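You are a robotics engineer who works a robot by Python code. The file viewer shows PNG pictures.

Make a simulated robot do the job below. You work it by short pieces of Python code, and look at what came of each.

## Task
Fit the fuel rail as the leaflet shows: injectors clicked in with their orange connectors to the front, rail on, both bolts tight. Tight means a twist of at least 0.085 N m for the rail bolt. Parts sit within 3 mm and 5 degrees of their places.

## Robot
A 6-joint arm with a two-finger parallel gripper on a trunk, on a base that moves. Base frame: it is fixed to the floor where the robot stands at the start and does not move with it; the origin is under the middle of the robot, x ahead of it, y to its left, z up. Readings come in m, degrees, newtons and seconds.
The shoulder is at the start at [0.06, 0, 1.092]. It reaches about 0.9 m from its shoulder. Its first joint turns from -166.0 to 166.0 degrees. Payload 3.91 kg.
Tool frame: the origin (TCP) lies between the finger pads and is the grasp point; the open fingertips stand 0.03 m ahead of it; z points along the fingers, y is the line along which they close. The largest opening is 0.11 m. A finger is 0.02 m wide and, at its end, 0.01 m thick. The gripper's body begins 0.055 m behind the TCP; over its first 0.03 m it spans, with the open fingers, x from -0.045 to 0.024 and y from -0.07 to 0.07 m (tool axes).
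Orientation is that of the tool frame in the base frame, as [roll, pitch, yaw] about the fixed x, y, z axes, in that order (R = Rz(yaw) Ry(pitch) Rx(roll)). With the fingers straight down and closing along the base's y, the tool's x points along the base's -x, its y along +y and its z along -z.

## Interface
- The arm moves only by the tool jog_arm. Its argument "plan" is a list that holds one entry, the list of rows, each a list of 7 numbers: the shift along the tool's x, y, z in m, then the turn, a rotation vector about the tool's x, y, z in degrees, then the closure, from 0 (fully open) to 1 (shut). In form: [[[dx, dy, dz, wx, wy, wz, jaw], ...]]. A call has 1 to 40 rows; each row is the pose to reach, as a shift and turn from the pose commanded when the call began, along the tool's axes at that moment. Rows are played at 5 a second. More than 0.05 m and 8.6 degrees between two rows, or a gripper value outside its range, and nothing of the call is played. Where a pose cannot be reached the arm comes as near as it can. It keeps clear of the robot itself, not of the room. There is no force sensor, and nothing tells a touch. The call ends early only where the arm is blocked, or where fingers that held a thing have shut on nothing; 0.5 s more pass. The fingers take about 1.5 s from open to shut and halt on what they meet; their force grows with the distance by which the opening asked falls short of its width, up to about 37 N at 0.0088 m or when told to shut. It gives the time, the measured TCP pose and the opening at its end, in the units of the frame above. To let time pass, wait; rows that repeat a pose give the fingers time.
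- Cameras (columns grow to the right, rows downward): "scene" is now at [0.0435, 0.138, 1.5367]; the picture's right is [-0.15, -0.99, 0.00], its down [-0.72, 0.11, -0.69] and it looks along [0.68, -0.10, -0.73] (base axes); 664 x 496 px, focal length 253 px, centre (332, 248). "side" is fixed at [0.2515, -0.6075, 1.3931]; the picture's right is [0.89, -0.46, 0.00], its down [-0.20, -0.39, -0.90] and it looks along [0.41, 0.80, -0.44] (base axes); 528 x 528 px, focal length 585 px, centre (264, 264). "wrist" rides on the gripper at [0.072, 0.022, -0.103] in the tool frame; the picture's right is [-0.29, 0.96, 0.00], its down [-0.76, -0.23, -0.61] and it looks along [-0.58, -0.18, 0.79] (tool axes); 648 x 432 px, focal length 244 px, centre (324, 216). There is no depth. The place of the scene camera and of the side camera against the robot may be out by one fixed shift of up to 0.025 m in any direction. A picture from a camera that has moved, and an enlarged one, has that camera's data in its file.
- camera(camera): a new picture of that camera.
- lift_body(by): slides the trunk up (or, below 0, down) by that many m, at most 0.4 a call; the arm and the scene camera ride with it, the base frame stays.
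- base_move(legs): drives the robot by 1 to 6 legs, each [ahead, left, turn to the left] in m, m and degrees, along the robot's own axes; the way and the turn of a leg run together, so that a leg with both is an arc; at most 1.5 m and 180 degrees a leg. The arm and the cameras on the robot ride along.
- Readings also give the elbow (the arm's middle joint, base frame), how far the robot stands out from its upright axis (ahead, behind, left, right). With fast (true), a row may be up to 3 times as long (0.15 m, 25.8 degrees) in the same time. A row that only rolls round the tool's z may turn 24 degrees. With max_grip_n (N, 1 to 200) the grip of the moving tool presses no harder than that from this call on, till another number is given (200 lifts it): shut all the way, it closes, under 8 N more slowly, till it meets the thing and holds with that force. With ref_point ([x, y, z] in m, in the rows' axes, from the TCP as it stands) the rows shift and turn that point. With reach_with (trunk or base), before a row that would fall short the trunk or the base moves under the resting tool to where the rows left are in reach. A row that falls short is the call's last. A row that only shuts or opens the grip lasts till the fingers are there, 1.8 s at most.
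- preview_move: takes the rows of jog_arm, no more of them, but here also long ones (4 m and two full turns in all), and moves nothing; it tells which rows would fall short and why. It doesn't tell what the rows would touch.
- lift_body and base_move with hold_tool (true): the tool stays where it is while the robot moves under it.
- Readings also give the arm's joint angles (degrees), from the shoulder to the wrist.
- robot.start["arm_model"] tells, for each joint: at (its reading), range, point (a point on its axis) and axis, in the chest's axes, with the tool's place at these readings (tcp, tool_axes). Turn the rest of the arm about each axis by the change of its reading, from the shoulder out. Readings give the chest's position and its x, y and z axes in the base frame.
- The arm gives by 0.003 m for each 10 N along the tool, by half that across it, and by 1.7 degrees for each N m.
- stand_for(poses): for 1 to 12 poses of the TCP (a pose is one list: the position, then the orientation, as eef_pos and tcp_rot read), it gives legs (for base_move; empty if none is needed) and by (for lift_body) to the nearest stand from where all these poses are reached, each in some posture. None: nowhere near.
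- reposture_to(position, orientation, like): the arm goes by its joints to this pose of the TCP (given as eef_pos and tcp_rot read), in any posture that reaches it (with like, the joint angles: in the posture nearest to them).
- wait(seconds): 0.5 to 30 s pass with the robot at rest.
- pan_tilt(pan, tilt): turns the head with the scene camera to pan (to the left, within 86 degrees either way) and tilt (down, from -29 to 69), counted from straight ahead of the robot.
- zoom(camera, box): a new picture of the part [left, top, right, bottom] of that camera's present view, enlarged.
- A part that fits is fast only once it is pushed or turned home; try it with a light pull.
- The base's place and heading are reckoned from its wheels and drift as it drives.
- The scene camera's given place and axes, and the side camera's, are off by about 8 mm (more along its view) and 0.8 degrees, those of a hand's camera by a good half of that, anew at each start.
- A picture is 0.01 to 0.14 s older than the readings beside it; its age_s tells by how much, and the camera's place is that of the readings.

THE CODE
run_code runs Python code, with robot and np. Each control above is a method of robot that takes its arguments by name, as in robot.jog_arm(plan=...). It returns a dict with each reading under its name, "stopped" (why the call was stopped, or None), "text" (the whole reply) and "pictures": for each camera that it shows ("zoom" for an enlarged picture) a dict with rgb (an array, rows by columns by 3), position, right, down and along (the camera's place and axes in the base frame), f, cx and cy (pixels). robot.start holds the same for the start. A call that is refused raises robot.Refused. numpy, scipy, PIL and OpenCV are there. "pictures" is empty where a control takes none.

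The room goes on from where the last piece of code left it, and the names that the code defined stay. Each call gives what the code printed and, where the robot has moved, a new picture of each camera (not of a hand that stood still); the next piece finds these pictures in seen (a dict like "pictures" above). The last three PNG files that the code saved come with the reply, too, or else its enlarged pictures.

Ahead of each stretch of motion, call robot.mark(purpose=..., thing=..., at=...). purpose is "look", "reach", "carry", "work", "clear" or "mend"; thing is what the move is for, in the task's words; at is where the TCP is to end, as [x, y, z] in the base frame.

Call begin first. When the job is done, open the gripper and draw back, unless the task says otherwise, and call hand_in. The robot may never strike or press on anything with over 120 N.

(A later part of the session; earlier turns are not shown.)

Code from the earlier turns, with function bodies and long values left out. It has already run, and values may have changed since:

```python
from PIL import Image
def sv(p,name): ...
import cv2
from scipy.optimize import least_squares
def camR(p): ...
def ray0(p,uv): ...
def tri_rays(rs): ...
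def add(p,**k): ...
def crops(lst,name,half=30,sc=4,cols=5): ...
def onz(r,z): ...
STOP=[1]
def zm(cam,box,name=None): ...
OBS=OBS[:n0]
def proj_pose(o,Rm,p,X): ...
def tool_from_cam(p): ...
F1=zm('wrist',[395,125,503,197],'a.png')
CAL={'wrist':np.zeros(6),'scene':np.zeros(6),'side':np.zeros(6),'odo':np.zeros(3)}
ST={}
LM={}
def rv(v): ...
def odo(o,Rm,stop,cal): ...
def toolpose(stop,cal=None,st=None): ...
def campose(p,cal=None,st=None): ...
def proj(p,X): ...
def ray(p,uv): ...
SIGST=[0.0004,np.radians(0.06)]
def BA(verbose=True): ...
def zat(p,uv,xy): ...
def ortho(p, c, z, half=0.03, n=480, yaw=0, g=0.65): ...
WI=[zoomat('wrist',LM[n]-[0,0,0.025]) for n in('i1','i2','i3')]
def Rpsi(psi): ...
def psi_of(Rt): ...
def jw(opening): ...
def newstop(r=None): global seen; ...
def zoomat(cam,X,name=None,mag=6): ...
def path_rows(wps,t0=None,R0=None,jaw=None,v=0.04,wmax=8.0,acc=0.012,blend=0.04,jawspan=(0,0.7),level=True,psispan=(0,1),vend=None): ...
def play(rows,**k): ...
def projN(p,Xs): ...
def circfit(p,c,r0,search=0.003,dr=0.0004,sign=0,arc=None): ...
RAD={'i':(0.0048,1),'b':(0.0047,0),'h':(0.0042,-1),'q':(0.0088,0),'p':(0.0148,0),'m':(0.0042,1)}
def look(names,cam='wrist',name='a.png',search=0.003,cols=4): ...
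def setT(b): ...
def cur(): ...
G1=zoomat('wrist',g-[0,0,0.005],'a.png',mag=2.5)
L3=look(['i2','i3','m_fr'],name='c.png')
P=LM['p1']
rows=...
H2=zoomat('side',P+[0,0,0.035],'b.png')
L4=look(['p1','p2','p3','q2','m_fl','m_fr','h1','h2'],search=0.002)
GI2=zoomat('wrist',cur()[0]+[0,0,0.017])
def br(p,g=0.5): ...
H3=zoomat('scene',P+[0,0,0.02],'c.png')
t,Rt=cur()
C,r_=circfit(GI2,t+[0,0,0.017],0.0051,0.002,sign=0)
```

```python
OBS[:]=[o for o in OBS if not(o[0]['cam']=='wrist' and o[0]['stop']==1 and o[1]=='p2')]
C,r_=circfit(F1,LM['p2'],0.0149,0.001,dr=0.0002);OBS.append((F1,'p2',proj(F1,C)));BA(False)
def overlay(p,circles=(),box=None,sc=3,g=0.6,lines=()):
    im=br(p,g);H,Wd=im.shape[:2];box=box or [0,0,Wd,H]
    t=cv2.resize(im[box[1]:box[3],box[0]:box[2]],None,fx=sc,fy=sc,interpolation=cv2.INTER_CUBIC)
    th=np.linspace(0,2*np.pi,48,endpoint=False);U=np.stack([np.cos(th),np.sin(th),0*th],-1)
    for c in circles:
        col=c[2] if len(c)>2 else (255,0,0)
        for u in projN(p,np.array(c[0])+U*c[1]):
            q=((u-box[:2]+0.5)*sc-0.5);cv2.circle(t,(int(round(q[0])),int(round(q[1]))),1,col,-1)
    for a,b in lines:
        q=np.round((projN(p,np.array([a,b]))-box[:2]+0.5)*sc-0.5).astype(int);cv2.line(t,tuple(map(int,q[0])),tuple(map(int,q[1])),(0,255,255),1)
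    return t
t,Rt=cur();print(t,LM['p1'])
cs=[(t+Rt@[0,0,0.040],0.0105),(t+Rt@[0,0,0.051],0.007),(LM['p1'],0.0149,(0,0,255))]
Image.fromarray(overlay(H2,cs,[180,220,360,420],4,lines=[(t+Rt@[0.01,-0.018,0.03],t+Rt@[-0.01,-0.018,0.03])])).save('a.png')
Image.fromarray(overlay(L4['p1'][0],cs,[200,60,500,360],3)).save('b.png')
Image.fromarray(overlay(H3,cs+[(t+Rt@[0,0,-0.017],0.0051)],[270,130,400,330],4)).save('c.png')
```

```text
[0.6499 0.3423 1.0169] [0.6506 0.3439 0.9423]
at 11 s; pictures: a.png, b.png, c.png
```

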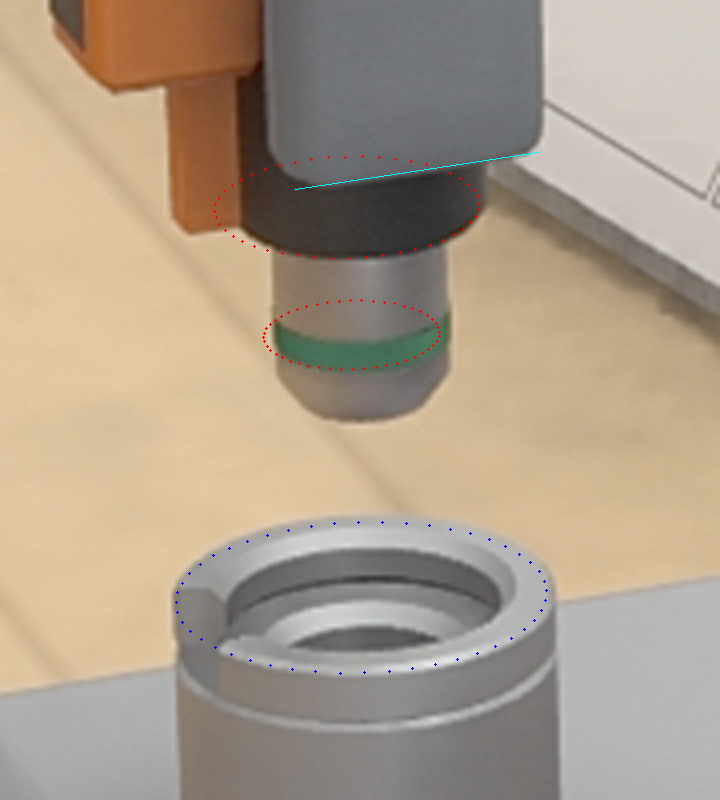

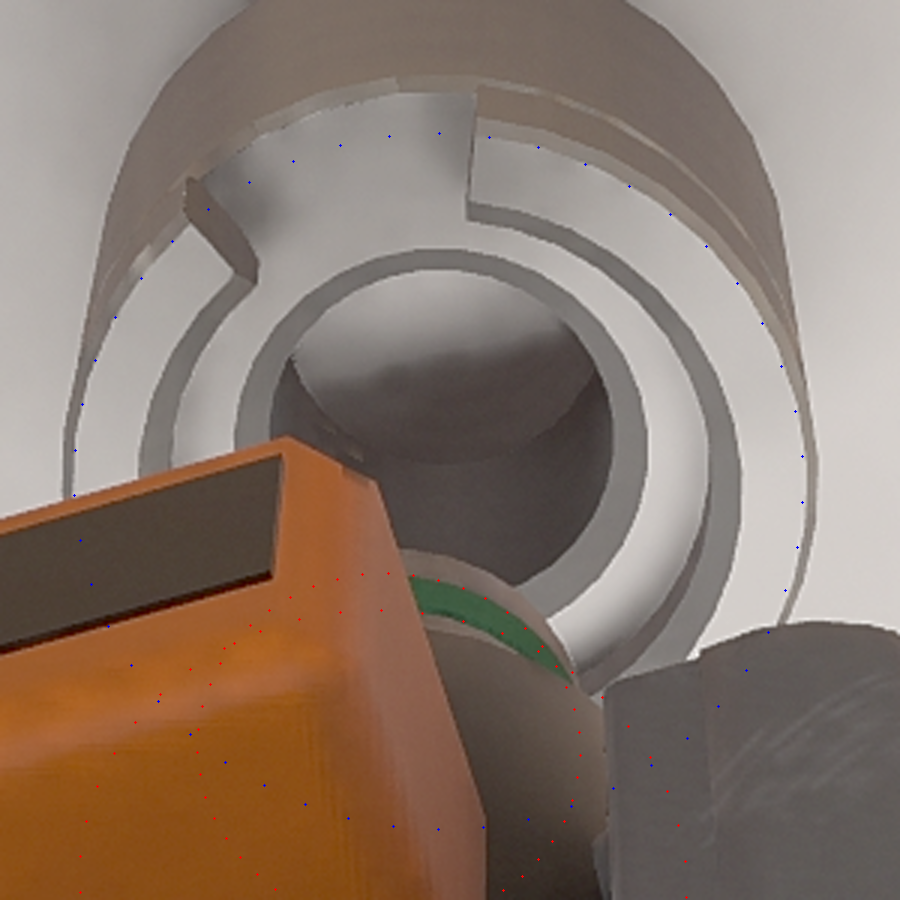

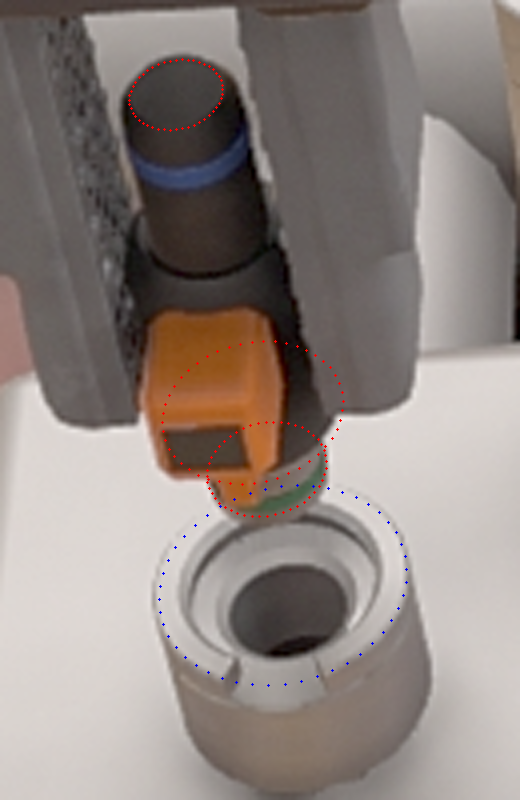

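```python
PSI=-4.7
t,Rt=cur();P=LM['p1']+[-0.0004,0,0]
rows=path_rows([[P[0],P[1],1.004],[P[0],P[1],0.9755,PSI]],blend=0.004,v=0.008,acc=0.003,psispan=(0,0.3))
r=play(rows)
def inj_check(P,name='a.png'):
    s=zoomat('side',P+[0,0,0.03]);t,Rt=cur()
    w=zoomat('wrist',t+[0,0,0.017])
    u=proj(s,P).astype(int)
    a=overlay(s,[],[u[0]-100,u[1]-120,u[0]+100,u[1]+60],4,0.6)
    b=cv2.resize(br(w),(1080,720))[:,200:900]
    Image.fromarray(np.hstack([a,b])).save(name)
    C,r_=circfit(w,t+[0,0,0.017],0.0052,0.003,sign=0);print('inj top in tool',Rt.T@(C-t)*1000,r_)
    return s,w
def locate(names,name='c.png',search=0.002):
    L=look(names,name=name,search=search);s=STOP[0]
    def f(x):
        res=[]
        for p,n,uv in L.values():
            o,Rm=campose(p,CAL,{s:x});res+=list((proj_pose(o,Rm,p,LM[n])-uv)/np.hypot(0.6,0.0001*p['f']/np.linalg.norm(LM[n]-o)))
        return np.r_[res,x/np.r_[[SIGST[0]]*3,[SIGST[1]]*3]]
    q=least_squares(f,np.zeros(6),x_scale=0.001,loss='soft_l1',f_scale=2);ST[s]=q.x;t,Rt=cur()
    print('located',t,'psi %.2f'%psi_of(Rt),Rt[:,2],'res',np.round(q.fun[:-6],1));return L
L5=locate(['p2','p3','m_fl'])
inj_check(LM['p1']);
```

```text
stop 5 t 12.5 eef [0.6485, 0.3441, 0.9794] [179.9, 0.1, 175.2] w 0.0199 q [-24.7, 42.1, 0.0, 78.7, 0.1, 59.2, 29.4] trunk [-0.532, 0.058] stopped None
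   cam-tcp [0.6506 0.3443 0.979 ] psi -4.73 zaxis [ 0.0009  0.0007 -1.    ]
p2 d mm [ 0.81 -0.2 ] r 15.04
p3 d mm [ 0.92 -0.52] r 15.03
m_fl d mm [0.44 0.23] r 3.99
located [0.6501 0.3441 0.9786] psi -4.81 [ 0.0011  0.0009 -1.    ] res [-0.  -0.1 -0.1 -0.2 -0.   0.1]
inj top in tool [ -0.3428   0.0245 -16.9997] 0.005198937475176152
at 13 s; pictures: scene, wrist, side, c.png, a.png
```

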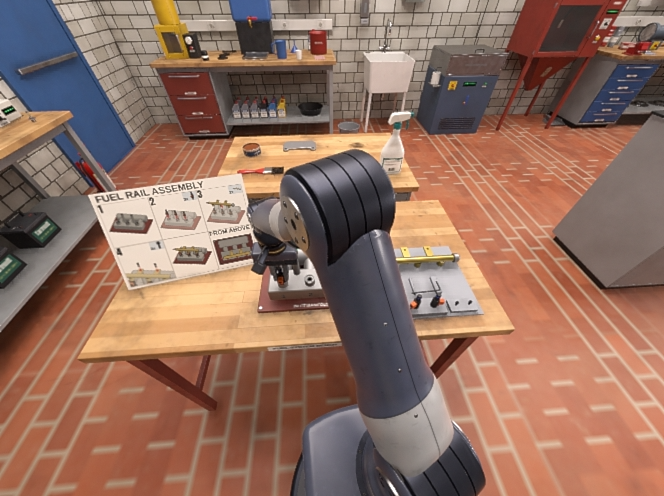

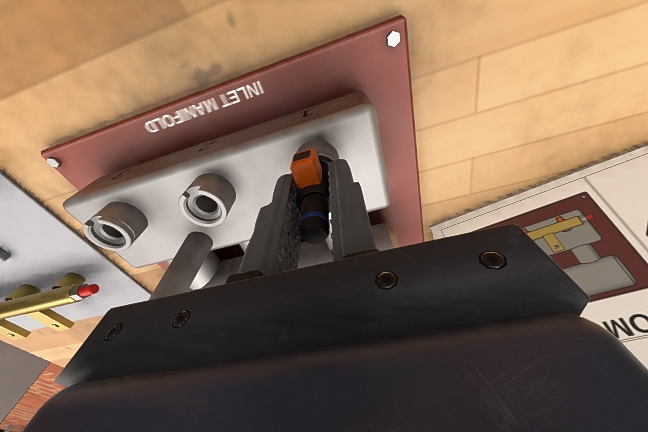

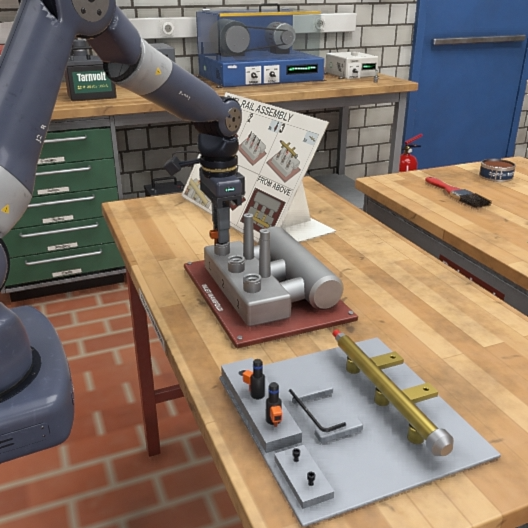

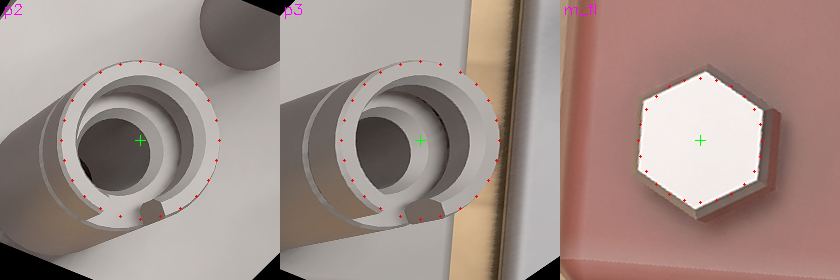

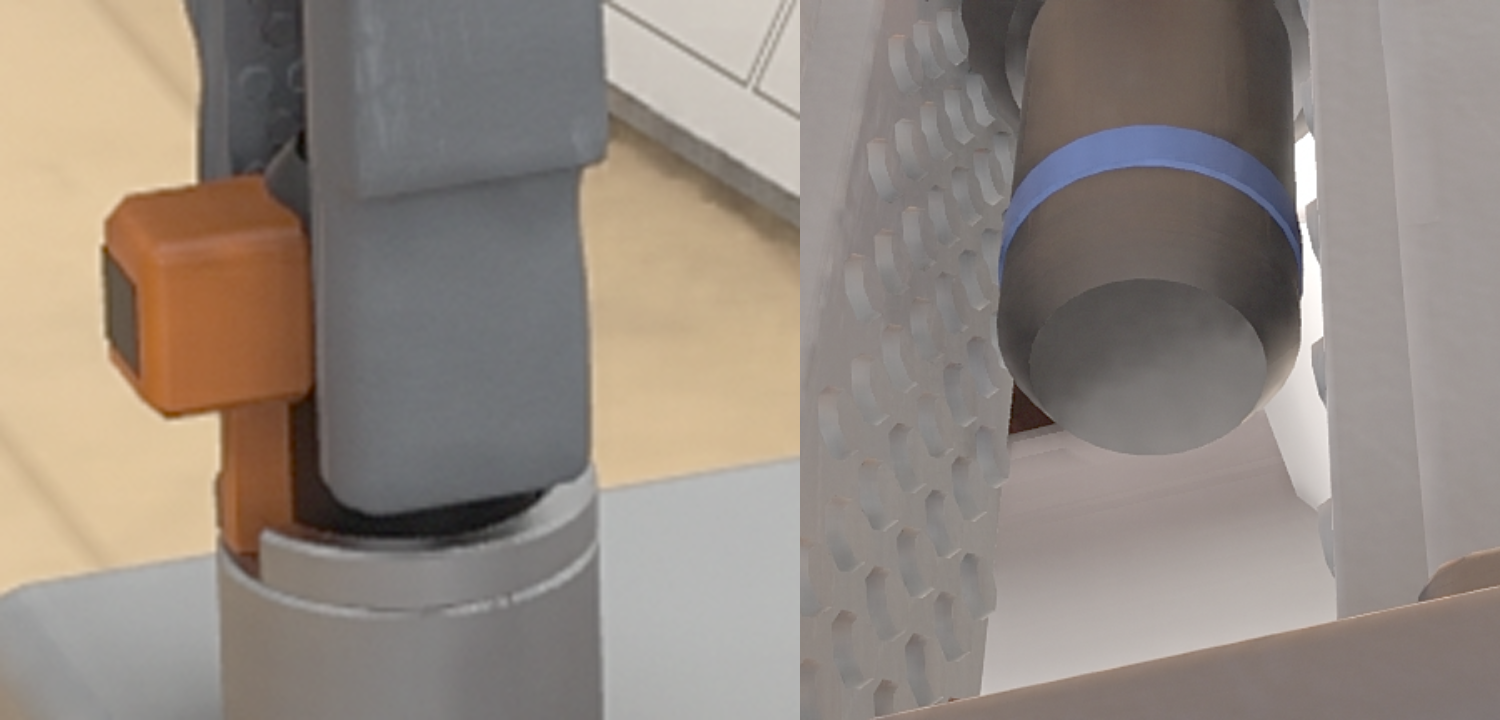

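```python
for n in L5: OBS.append(L5[n])
robot.mark(purpose='work',thing='injector 1',at=[0.6503,0.3440,0.977])
r=play([[0,0,d,0,0,0,1.0] for d in (0.002,0.004,0.0055)])
L6=locate(['p2','p3','m_fl'])
inj_check(LM['p1']);
```

```text
stop 6 t 13.3 eef [0.6485, 0.3441, 0.9794] [179.9, 0.1, 175.2] w 0.0199 q [-24.7, 42.2, 0.0, 78.6, 0.1, 59.2, 29.4] trunk [-0.532, 0.058] stopped None
   cam-tcp [0.6505 0.3443 0.9791] psi -4.73 zaxis [ 0.0013  0.0008 -1.    ]
p2 d mm [ 0.77 -0.19] r 15.03
p3 d mm [ 0.86 -0.51] r 15.03
m_fl d mm [0.36 0.26] r 3.99
located [0.6501 0.344  0.9786] psi -4.81 [ 0.0015  0.001  -1.    ] res [-0.  -0.1 -0.1 -0.2 -0.   0.1]
inj top in tool [ -0.3532   0.0137 -16.9995] 0.005206632418775692
at 13 s; pictures: scene, wrist, side, c.png, a.png
```

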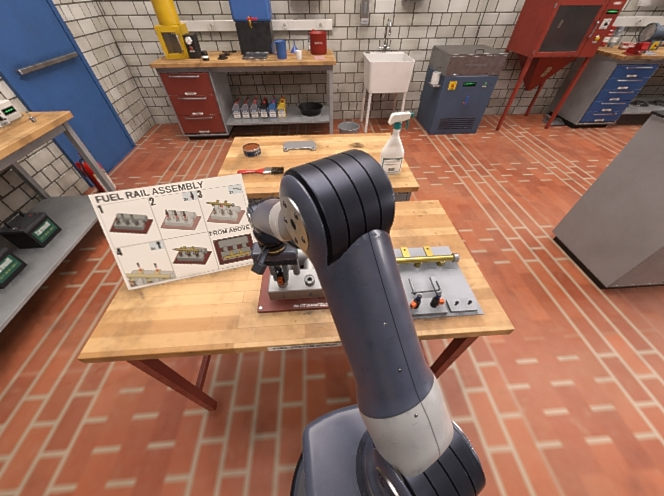

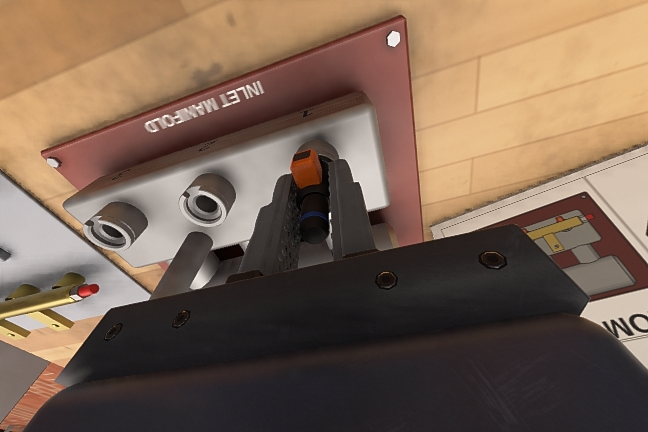

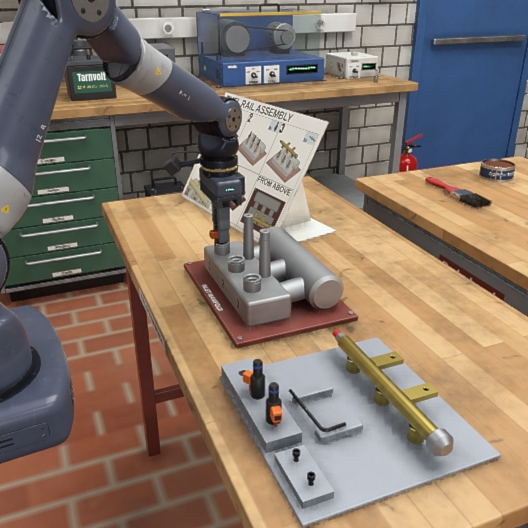

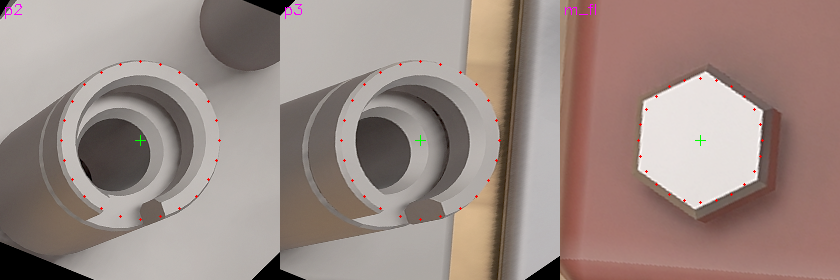

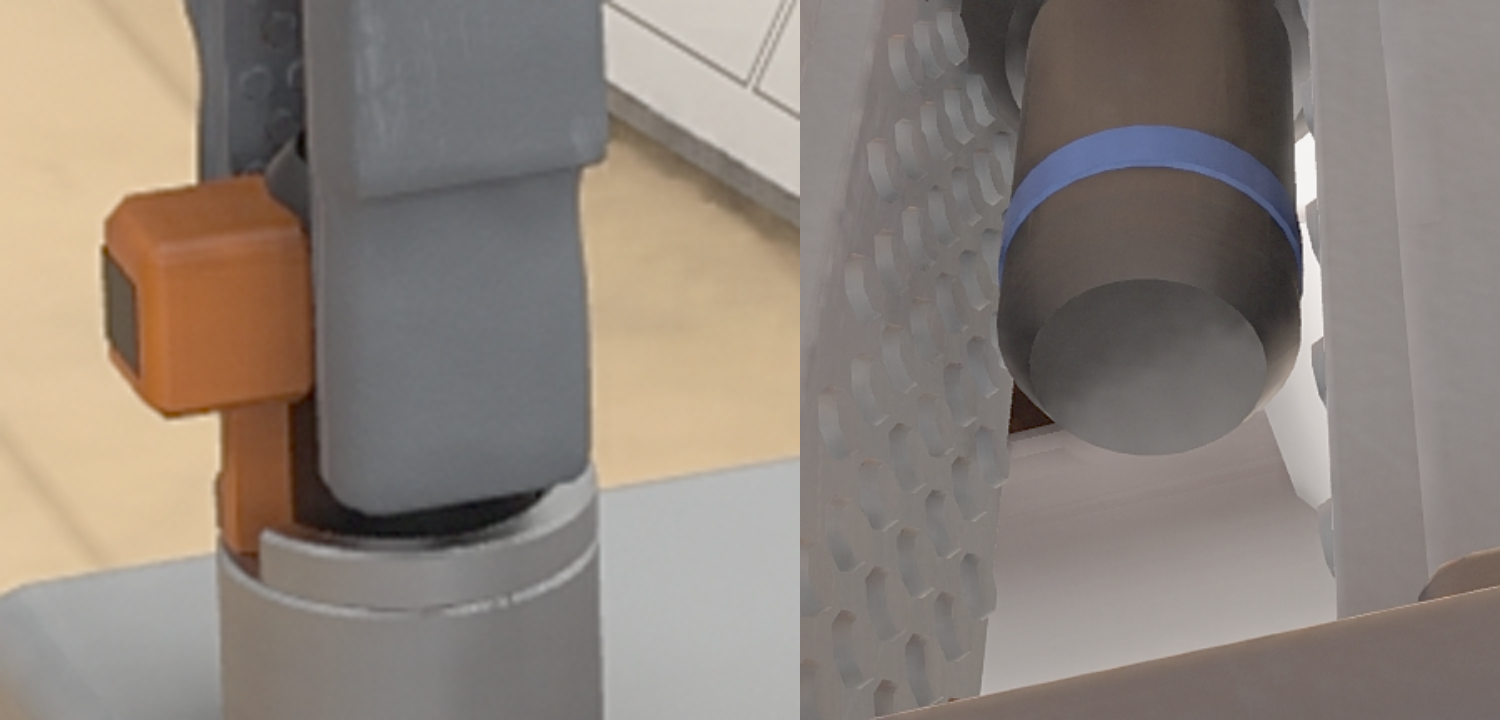

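```python
r=play([[0,0,-d,0,0,0,1.0] for d in (0.004,0.008,0.0102)])
L7=locate(['p2','p3','m_fl'])
inj_check(LM['p1']);
```

```text
stop 7 t 14.1 eef [0.6485, 0.3441, 0.9794] [179.9, 0.1, 175.2] w 0.0199 q [-24.7, 41.9, 0.0, 78.8, 0.1, 59.2, 29.4] trunk [-0.532, 0.058] stopped None
   cam-tcp [0.6506 0.3443 0.9791] psi -4.73 zaxis [ 0.0002  0.0005 -1.    ]
p2 d mm [ 0.84 -0.16] r 15.04
p3 d mm [ 0.95 -0.5 ] r 15.03
m_fl d mm [0.42 0.33] r 3.99
located [0.6501 0.3441 0.9786] psi -4.81 [ 0.0004  0.0006 -1.    ] res [ 0.  -0.1 -0.1 -0.2 -0.1  0.1]
inj top in tool [ -0.3564   0.0087 -16.9999] 0.005208226579913151
at 14 s; pictures: scene, wrist, side, c.png, a.png
```

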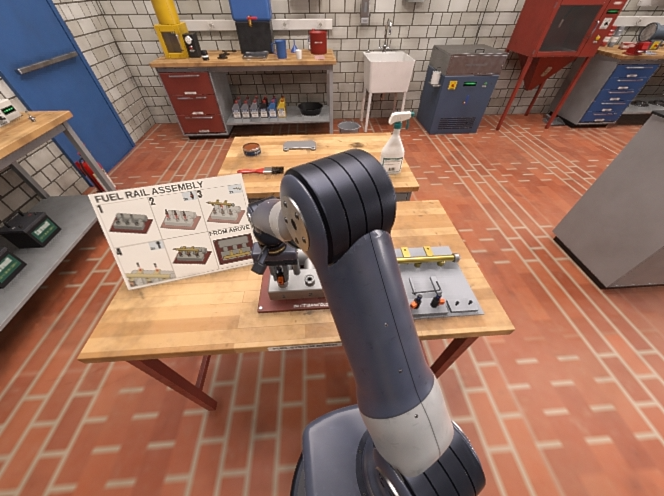

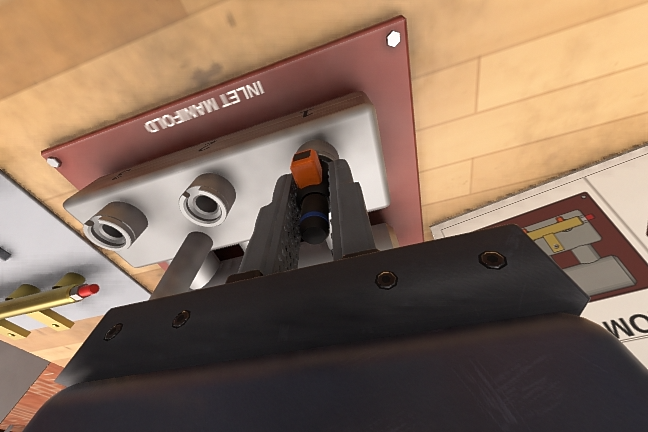

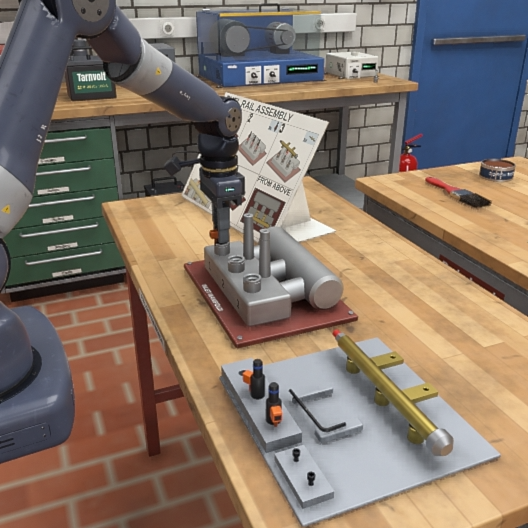

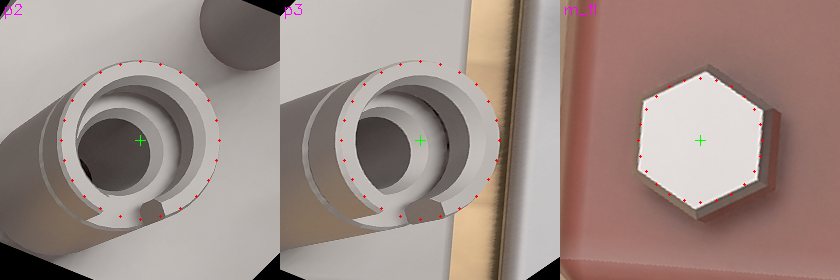

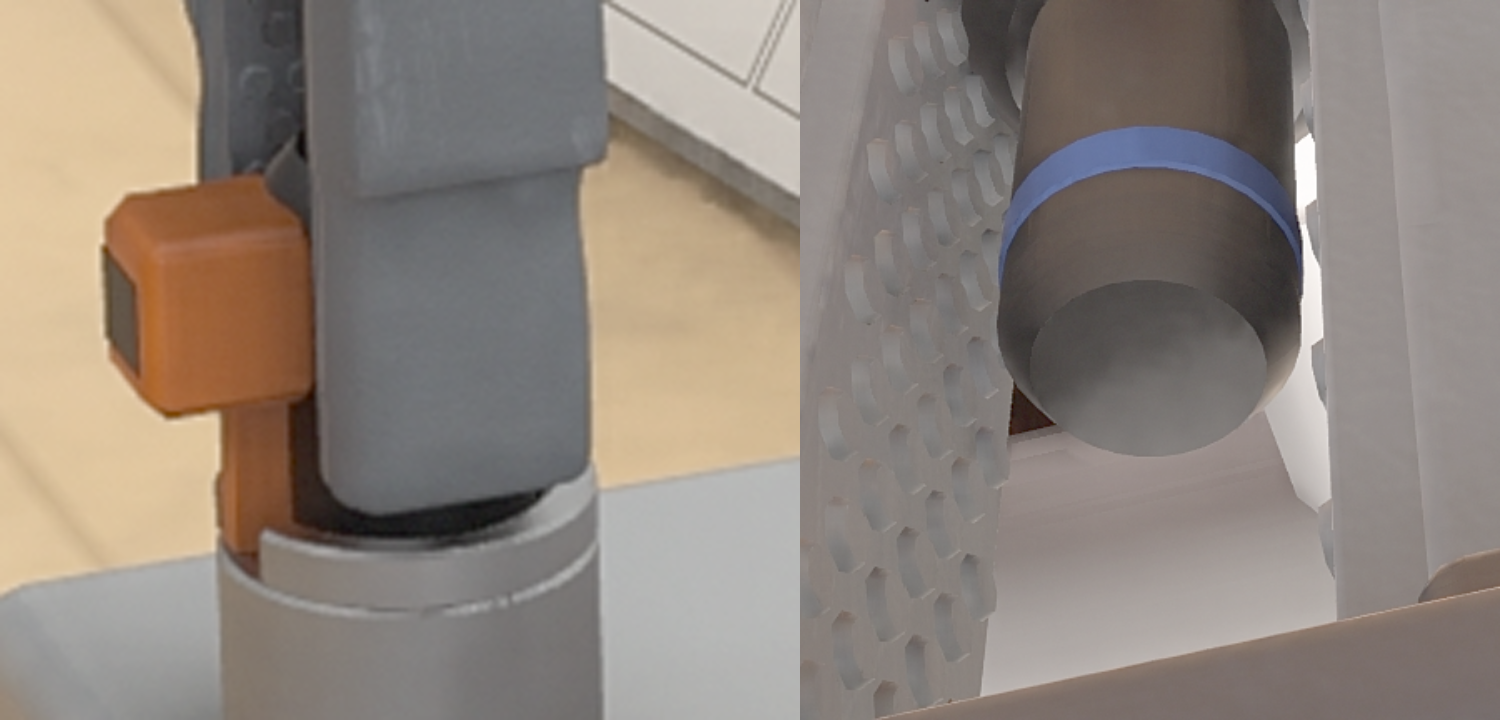

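```python
robot.mark(purpose='clear',thing='injector 1',at=[0.650,0.344,1.04])
r=play([[0,0,0,0,0,0,jw(0.040)]])
L8=locate(['p2','p3','m_fl'])
s,w=inj_check(LM['p1'])
BA()
Image.fromarray(np.hstack([ortho(G1,LM['i2'],0.911,0.03,600,yaw=-64),ortho(WI[1],LM['i2'],0.911,0.03,600,yaw=-64)])).save('b.png')
```

```text
stop 8 t 14.9 eef [0.6495, 0.3444, 0.9811] [-180.0, 0.0, 175.2] w 0.0396 q [-24.7, 41.8, 0.0, 78.6, 0.1, 59.6, 29.4] trunk [-0.532, 0.058] stopped None
   cam-tcp [0.6502 0.345  0.9811] psi -4.77 zaxis [-0.0005  0.0021 -1.    ]
p2 d mm [0.45 1.07] r 14.94
p3 d mm [ 0.59 -1.6 ] r 15.08
m_fl d mm [0.41 1.11] r 3.99
located [0.6501 0.3428 0.9806] psi -4.60 [-0.0011  0.0131 -0.9999] res [-2.4  1.5  1.4 -0.9  0.  -0.3]
inj top in tool [  1.3244   0.7465 -16.989 ] 0.005023653375797903
rms 0.6328882852718384
wrist [ 4.2 -1.4  6.6  1.1  2.9  6.6] +- [0.2 0.3 0.4 1.8 1.3 1.4]
scene [ 10.3 -14.6   6.9  -0.6  -2.3   3.7] +- [1.1 1.5 1.  2.1 1.5 1.2]
side [  3.   -8.3 -10.4   2.1  -4.1  -2.4] +- [1.4 1.1 1.5 1.2 1.5 1.9]
odo [-0.1 -2.5 -0.3] +- [0.4 0.5 0.7]
stop 0 [ 0.48  0.28 -0.35  0.53 -0.94 -0.16]
stop 1 [-0.17 -0.93  0.8  -0.16 -0.68 -1.49]
stop 2 [-0.11  0.4  -0.68 -0.51  0.65  0.44]
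stop 3 [ 0.26  0.56  0.1  -0.21 -0.08 -0.29]
stop 4 [-0.17 -0.16  0.42  0.76  0.81  1.3 ]
stop 5 [-0.3  -0.13 -0.33  0.22 -0.15 -1.03]
b1 [ 0.5296 -0.1575  0.8911] [0.6 0.5 0.5]
b2 [ 0.5263 -0.197   0.8911] [0.6 0.6 0.5]
h1 [ 0.7426 -0.0697  0.9045] [0.6 0.5 0.7]
h2 [ 0.7357 -0.1494  0.9044] [0.7 0.6 0.7]
i1 [0.5444 0.0217 0.9401] [0.4 0.3 0.4]
i2 [ 0.5398 -0.0331  0.9401] [0.4 0.4 0.4]
i3 [ 0.5353 -0.0878  0.9401] [0.5 0.4 0.4]
m_br [0.7908 0.103  0.8755] [0.8 0.5 0.5]
m_fl [0.6077 0.4169 0.8755] [0.6 0.5 0.5]
m_fr [0.5835 0.1198 0.8755] [0.4 0.3 0.5]
p1 [0.6509 0.344  0.9424] [0.5 0.4 0.5]
p2 [0.6444 0.2642 0.9424] [0.4 0.4 0.5]
p3 [0.6378 0.1844 0.9424] [0.4 0.3 0.5]
q1 [0.6876 0.3008 1.0066] [0.5 0.4 0.5]
q2 [0.6811 0.221  1.0065] [0.4 0.4 0.5]
big wrist 1 p1 [1.8516 2.7047]
tobs [-0.7 -0.2 -0.7 -1.7 -0.1 -0.3  0.5  0.8  0.6 -0.1  0.   0.1 -0.1 -0.  -0.4 -0.4 -0.8 -0.4  0.5 -0.6  0.9  0.8 -0.1  0.5  0.7 -1.2 -0.6 -0.5]
at 15 s; pictures: scene, wrist, side, c.png, a.png, b.png
```

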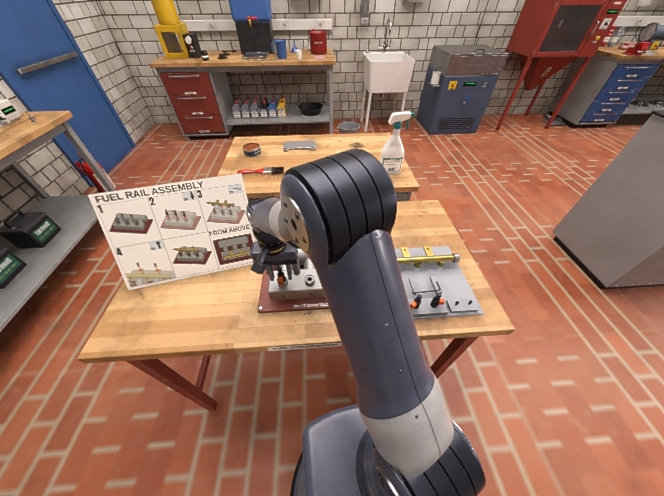

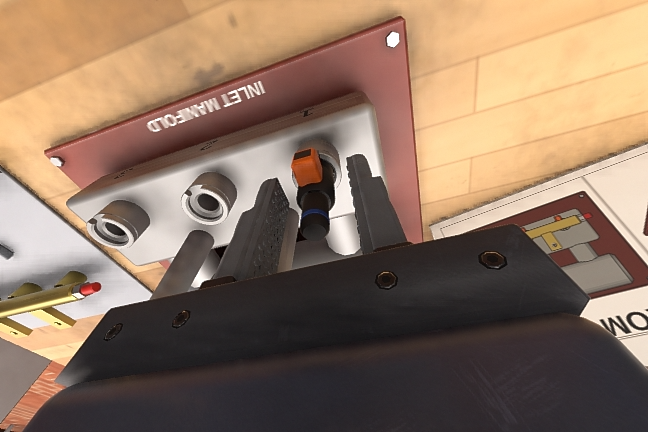

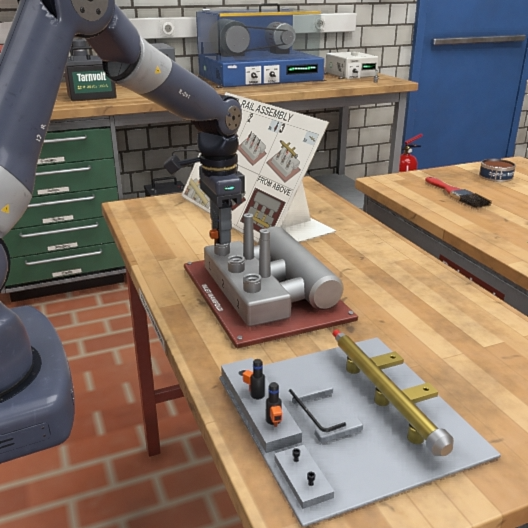

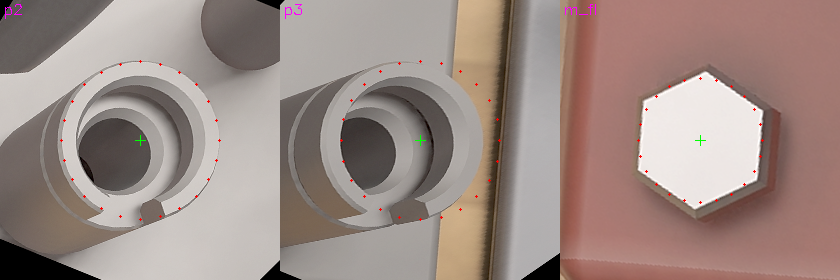

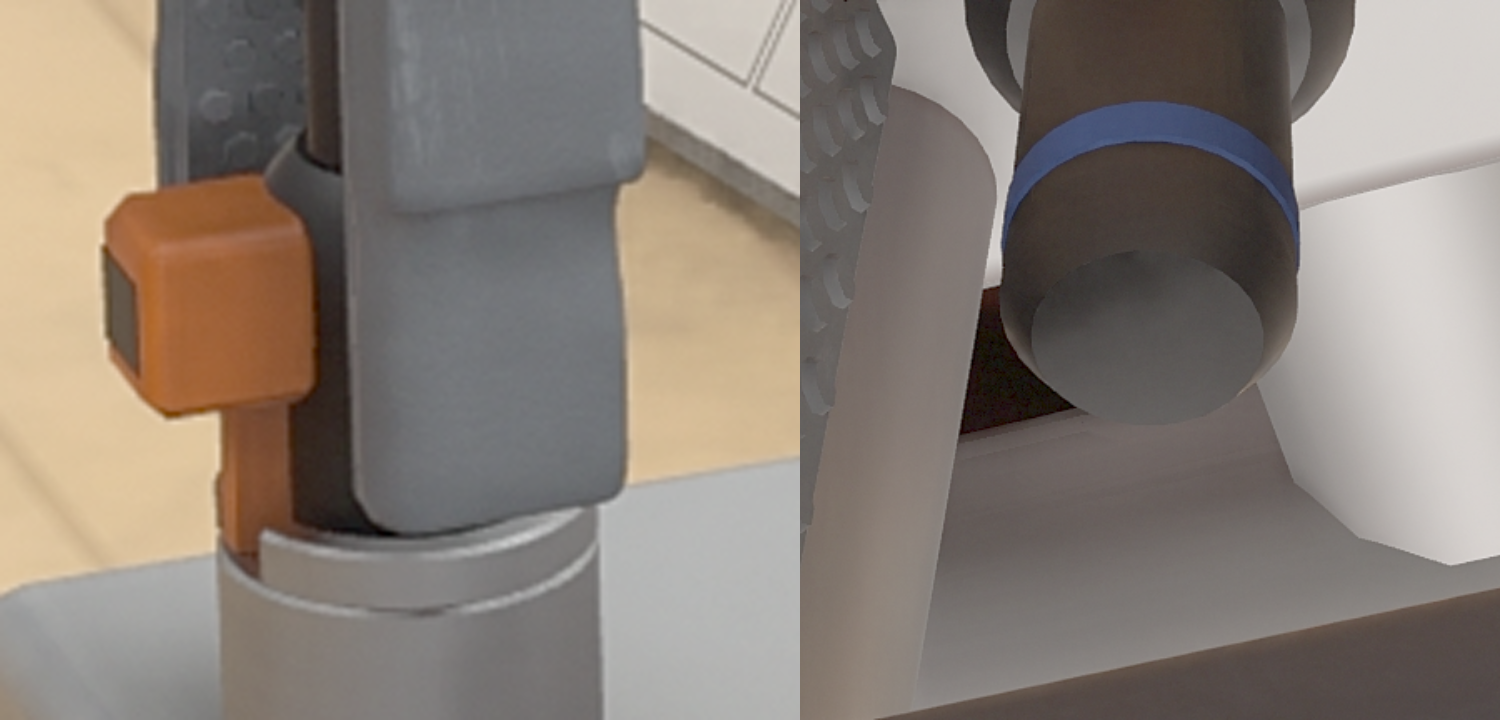

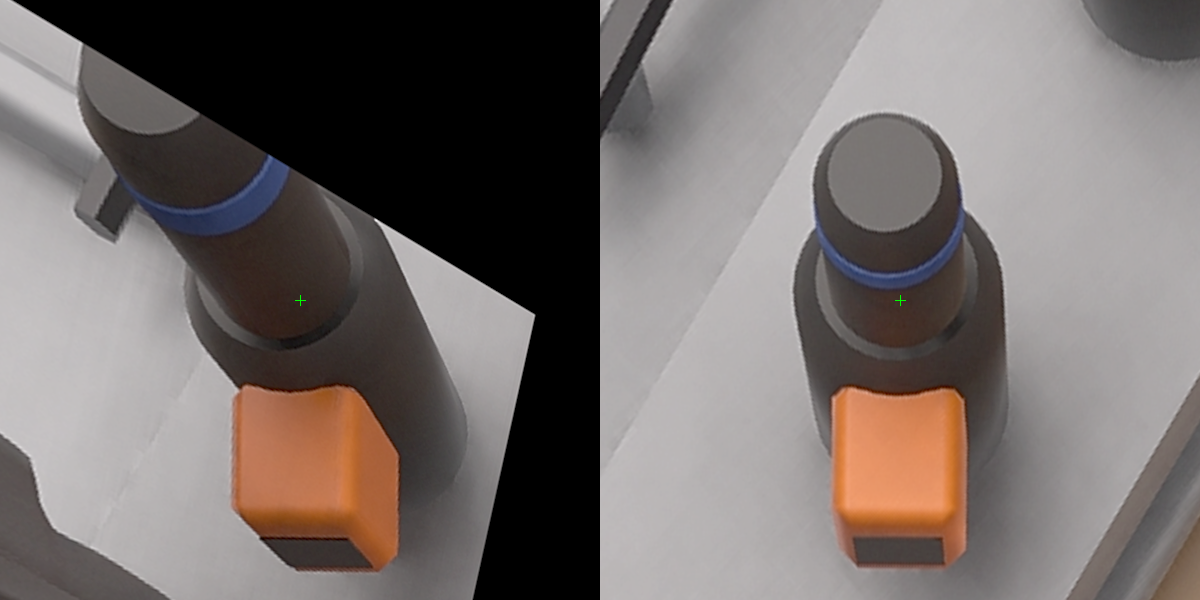

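```python
L8=locate(['p2','p3','m_fl'],search=0.004)
t,Rt=cur();g=LM['i2'].copy();g[2]=0.923
robot.mark(purpose='reach',thing='injector 2',at=[float(a) for a in g])
rows=path_rows([[t[0],t[1],1.022],[t[0],t[1],1.06],[g[0],g[1],1.04],[g[0],g[1],0.985,-64.3]],blend=[0.001,0.03,0.05],psispan=(0.12,0.92),acc=0.01)
r=play(rows)
L9=locate(['i2','i3'],search=0.003)
p=zoomat('wrist',LM['i2']+[-0.005,0.012,-0.03])
Image.fromarray(ortho(p,LM['i2'],0.911,0.03,600,yaw=-64.3)).save('a.png')
```

```text
p2 d mm [-0.41  0.88] r 15.05
p3 d mm [-0.56  3.32] r 15.09
m_fl d mm [-0.16 -0.1 ] r 4.01
located [0.6499 0.3439 0.9817] psi -4.77 [-0.0004  0.0013 -1.    ] res [-0.5 -0.5  0.1  0.4  0.1  0.1]
stop 9 t 19.3 eef [0.5408, -0.0326, 0.9847] [179.8, 0.2, 116.1] w 0.0396 q [26.4, 27.5, 0.0, 102.3, 0.0, 50.0, 37.6] trunk [-0.532, 0.058] stopped None
   cam-tcp [ 0.543  -0.0318  0.9859] psi -64.00 zaxis [ 0.0037 -0.0036 -1.    ]
i2 d mm [1.76 0.53] r 5.23
i3 d mm [ 1.78 -0.15] r 5.22
located [ 0.5413 -0.0325  0.9852] psi -64.03 [ 0.0034 -0.0028 -1.    ] res [-0.2  1.2 -0.1 -1.3]
at 19 s; pictures: scene, wrist, side, c.png, a.png
```

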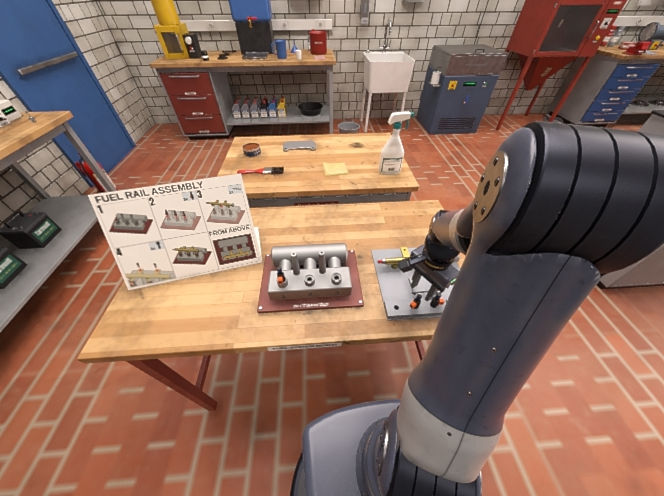

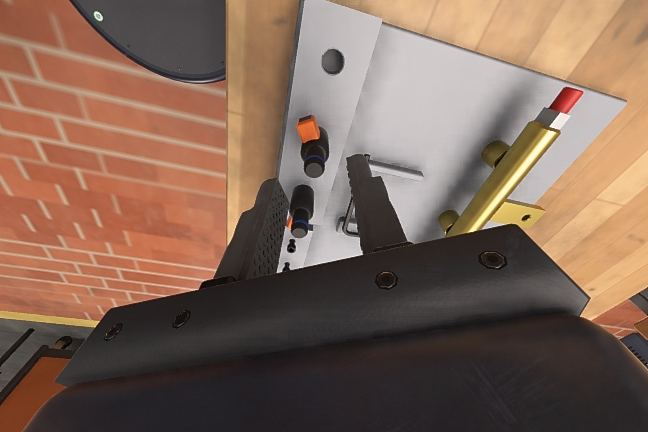

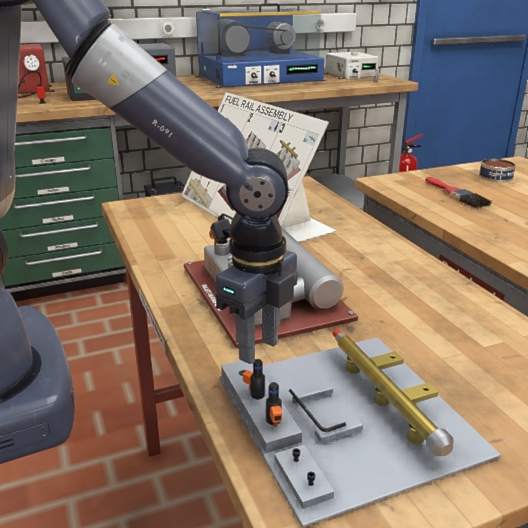

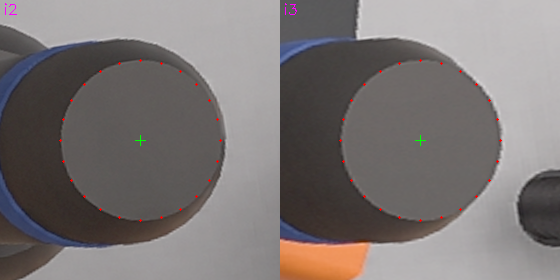

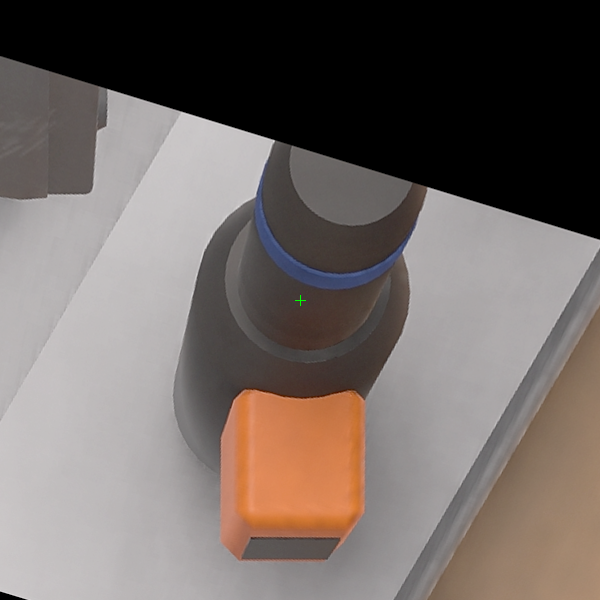

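```python
L9=look(['i2','i3','b1','h1'],name='b.png',search=0.001)
for n in L9: OBS.append(L9[n])
BA(False);print(CAL['wrist'],ST[9],{n:LM[n] for n in('i2','i3','p2')})
def cur():
    t,Rt=toolpose(STOP[0]);return t,Rpsi(psi_of(Rt))
g=LM['i2'].copy();g[2]=0.923
rows=path_rows([[g[0],g[1],0.96],[*g,-64.3]],acc=0.008,blend=0.01)
rows.append(rows[-1][:6]+[1.0])
r=play(rows)
assert 0.018<r['width']<0.022
robot.mark(purpose='carry',thing='injector 2',at=[0.6444,0.2642,0.9786])
t,Rt=cur();P=LM['p2']
rows=path_rows([[t[0],t[1],0.955],[t[0],t[1],1.03],[P[0],P[1],1.035],[P[0],P[1],1.012,PSI]],blend=[0.001,0.05,0.03],psispan=(0.12,0.8),acc=0.008)
r=play(rows)
L11=locate(['p2','p3','m_fl','m_fr'],search=0.004)
inj_check(LM['p2']);
```

```text
i2 d mm [0.01 0.17] r 5.20
i3 d mm [ 0.04 -0.21] r 5.18
b1 d mm [ 0.05 -0.61] r 4.79
h1 d mm [ 0.69 -0.08] r 4.27
[ 0.0042 -0.0013  0.0069  0.002   0.0029  0.0056] [-0.0011 -0.0007 -0.0007  0.0015  0.0008 -0.0007] {'i2': array([ 0.5403, -0.0329,  0.9403]), 'i3': array([ 0.5359, -0.0876,  0.9403]), 'p2': array([0.6444, 0.2643, 0.9425])}
stop 10 t 21.5 eef [0.5407, -0.033, 0.9234] [180.0, 0.1, 115.4] w 0.0194 q [26.5, 35.6, 0.0, 104.4, 0.0, 40.0, 38.0] trunk [-0.532, 0.058] stopped None
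   cam-tcp [ 0.541  -0.0328  0.9226] psi -64.53 zaxis [-0.001  -0.0001 -1.    ]
stop 11 t 25.7 eef [0.6427, 0.2629, 1.0124] [-179.8, -0.1, 175.3] w 0.0194 q [-16.0, 34.6, 0.0, 84.7, -0.2, 60.7, 20.8] trunk [-0.532, 0.058] stopped None
   cam-tcp [0.6437 0.2626 1.0116] psi -4.64 zaxis [-0.0004 -0.0066 -1.    ]
p2 d mm [ 0.63 -0.69] r 14.87
p3 d mm [ 0.63 -0.81] r 15.09
m_fl d mm [ 0.82 -1.5 ] r 3.80
m_fr d mm [ 0.71 -0.99] r 4.03
located [0.643  0.2633 1.0119] psi -4.59 [ 0.  0. -1.] res [-0.8  0.1  0.5 -0.1  0.3 -0.1 -0.1  0. ]
inj top in tool [  0.537    0.0143 -17.    ] 0.005215334711487912
at 26 s; pictures: scene, wrist, side, b.png, c.png, a.png
```

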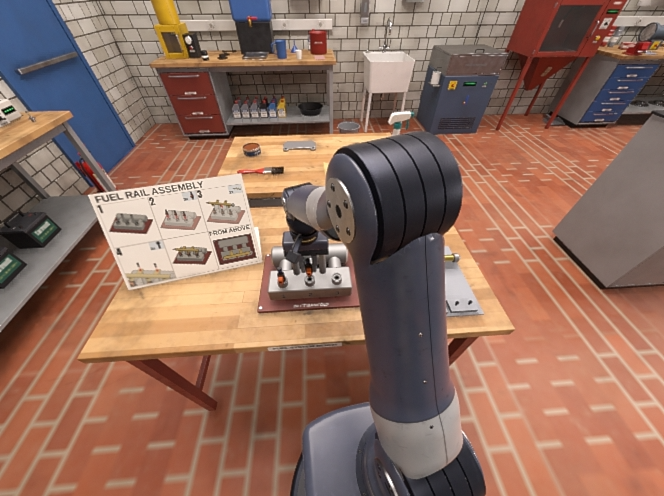

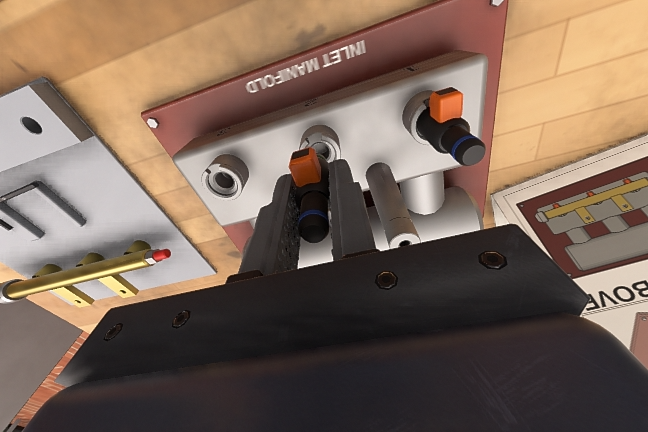

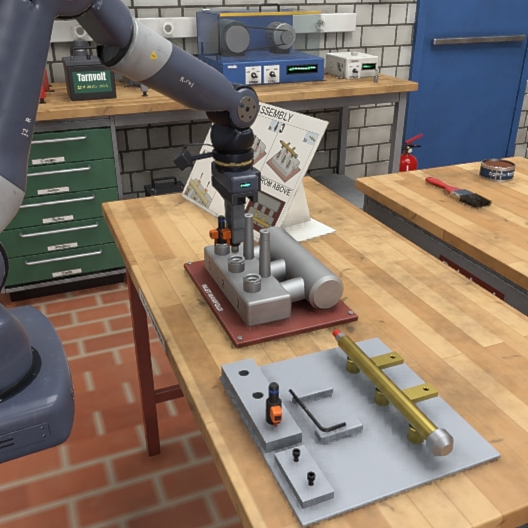

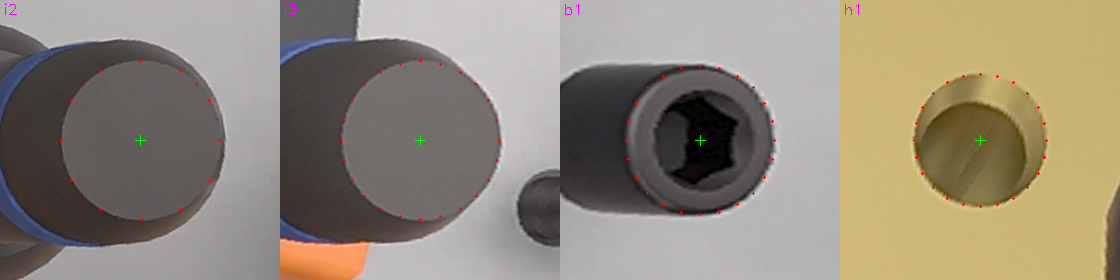

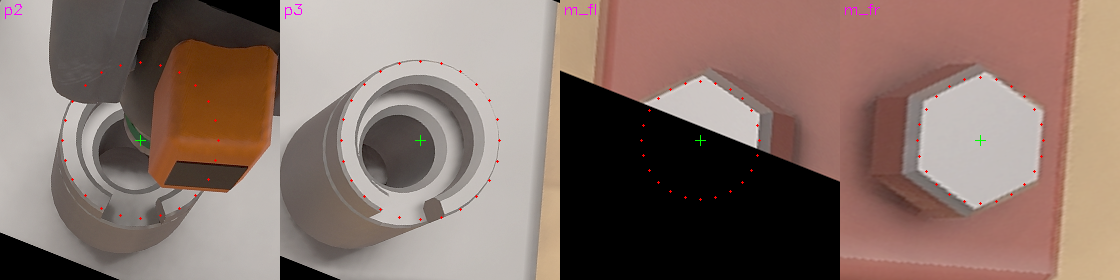

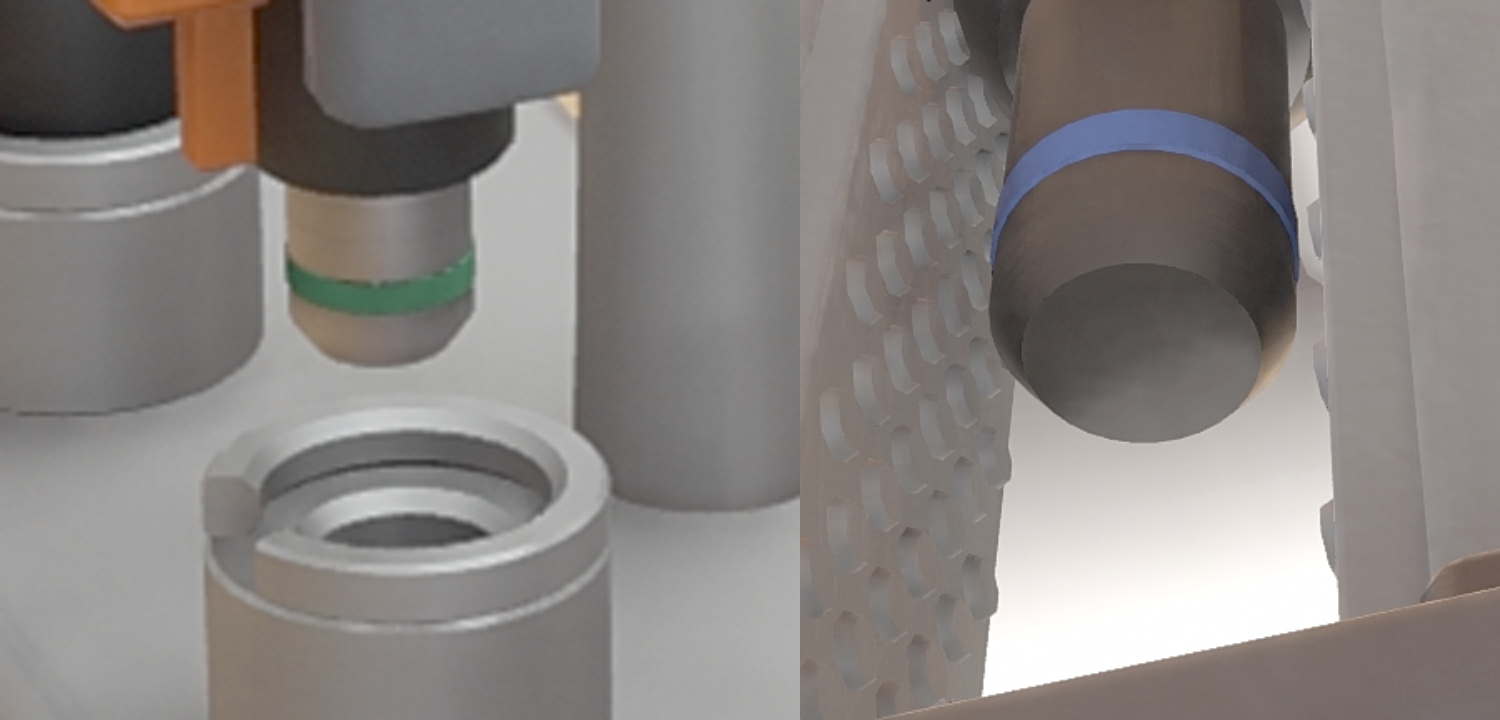

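```python
for n in ['p2','p3','m_fr']: OBS.append(L11[n])
J1=zoomat('wrist',np.r_[LM['p1'][:2],0.9956]); Q1=zoomat('wrist',LM['q1'])
C,r_=circfit(Q1,LM['q1'],0.0039,0.001,sign=-1);print('q1',(C-LM['q1'])*1000,r_)
C,r_=circfit(J1,np.r_[LM['p1'][:2],0.9956],0.0052,0.002,sign=1);print('inj1 top',(C-LM['p1'])*1000,r_)
t,Rt=cur();P=t+[0.0021,0.0012,0]
rows=path_rows([[P[0],P[1],1.003],[P[0],P[1],0.9730,PSI]],blend=0.004,v=0.008,acc=0.003,psispan=(0,0.3))
r=play(rows)
L12=locate(['p3','m_fr'],search=0.004)
inj_check(LM['p2']);
```

```text
q1 [-0.0366  0.066   0.    ] 0.0038733698995261595
inj1 top [ 0.0546 -0.0237 53.1784] 0.005184565904270435
stop 12 t 27.5 eef [0.6454, 0.2645, 0.9778] [-179.8, 0.1, 175.4] w 0.0194 q [-16.0, 38.1, 0.0, 85.9, -0.1, 55.9, 20.7] trunk [-0.532, 0.058] stopped None
   cam-tcp [0.6457 0.2661 0.9782] psi -4.64 zaxis [ 0.001  -0.0021 -1.    ]
p3 d mm [0.61 1.85] r 14.94
m_fr d mm [0.49 1.71] r 4.03
located [0.6451 0.2643 0.9783] psi -4.63 [ 0.  0. -1.] res [-0.7 -0.2  0.3  0.1]
inj top in tool [  0.4785  -0.1637 -17.    ] 0.005197250148547788
at 28 s; pictures: scene, wrist, side, c.png, a.png
```

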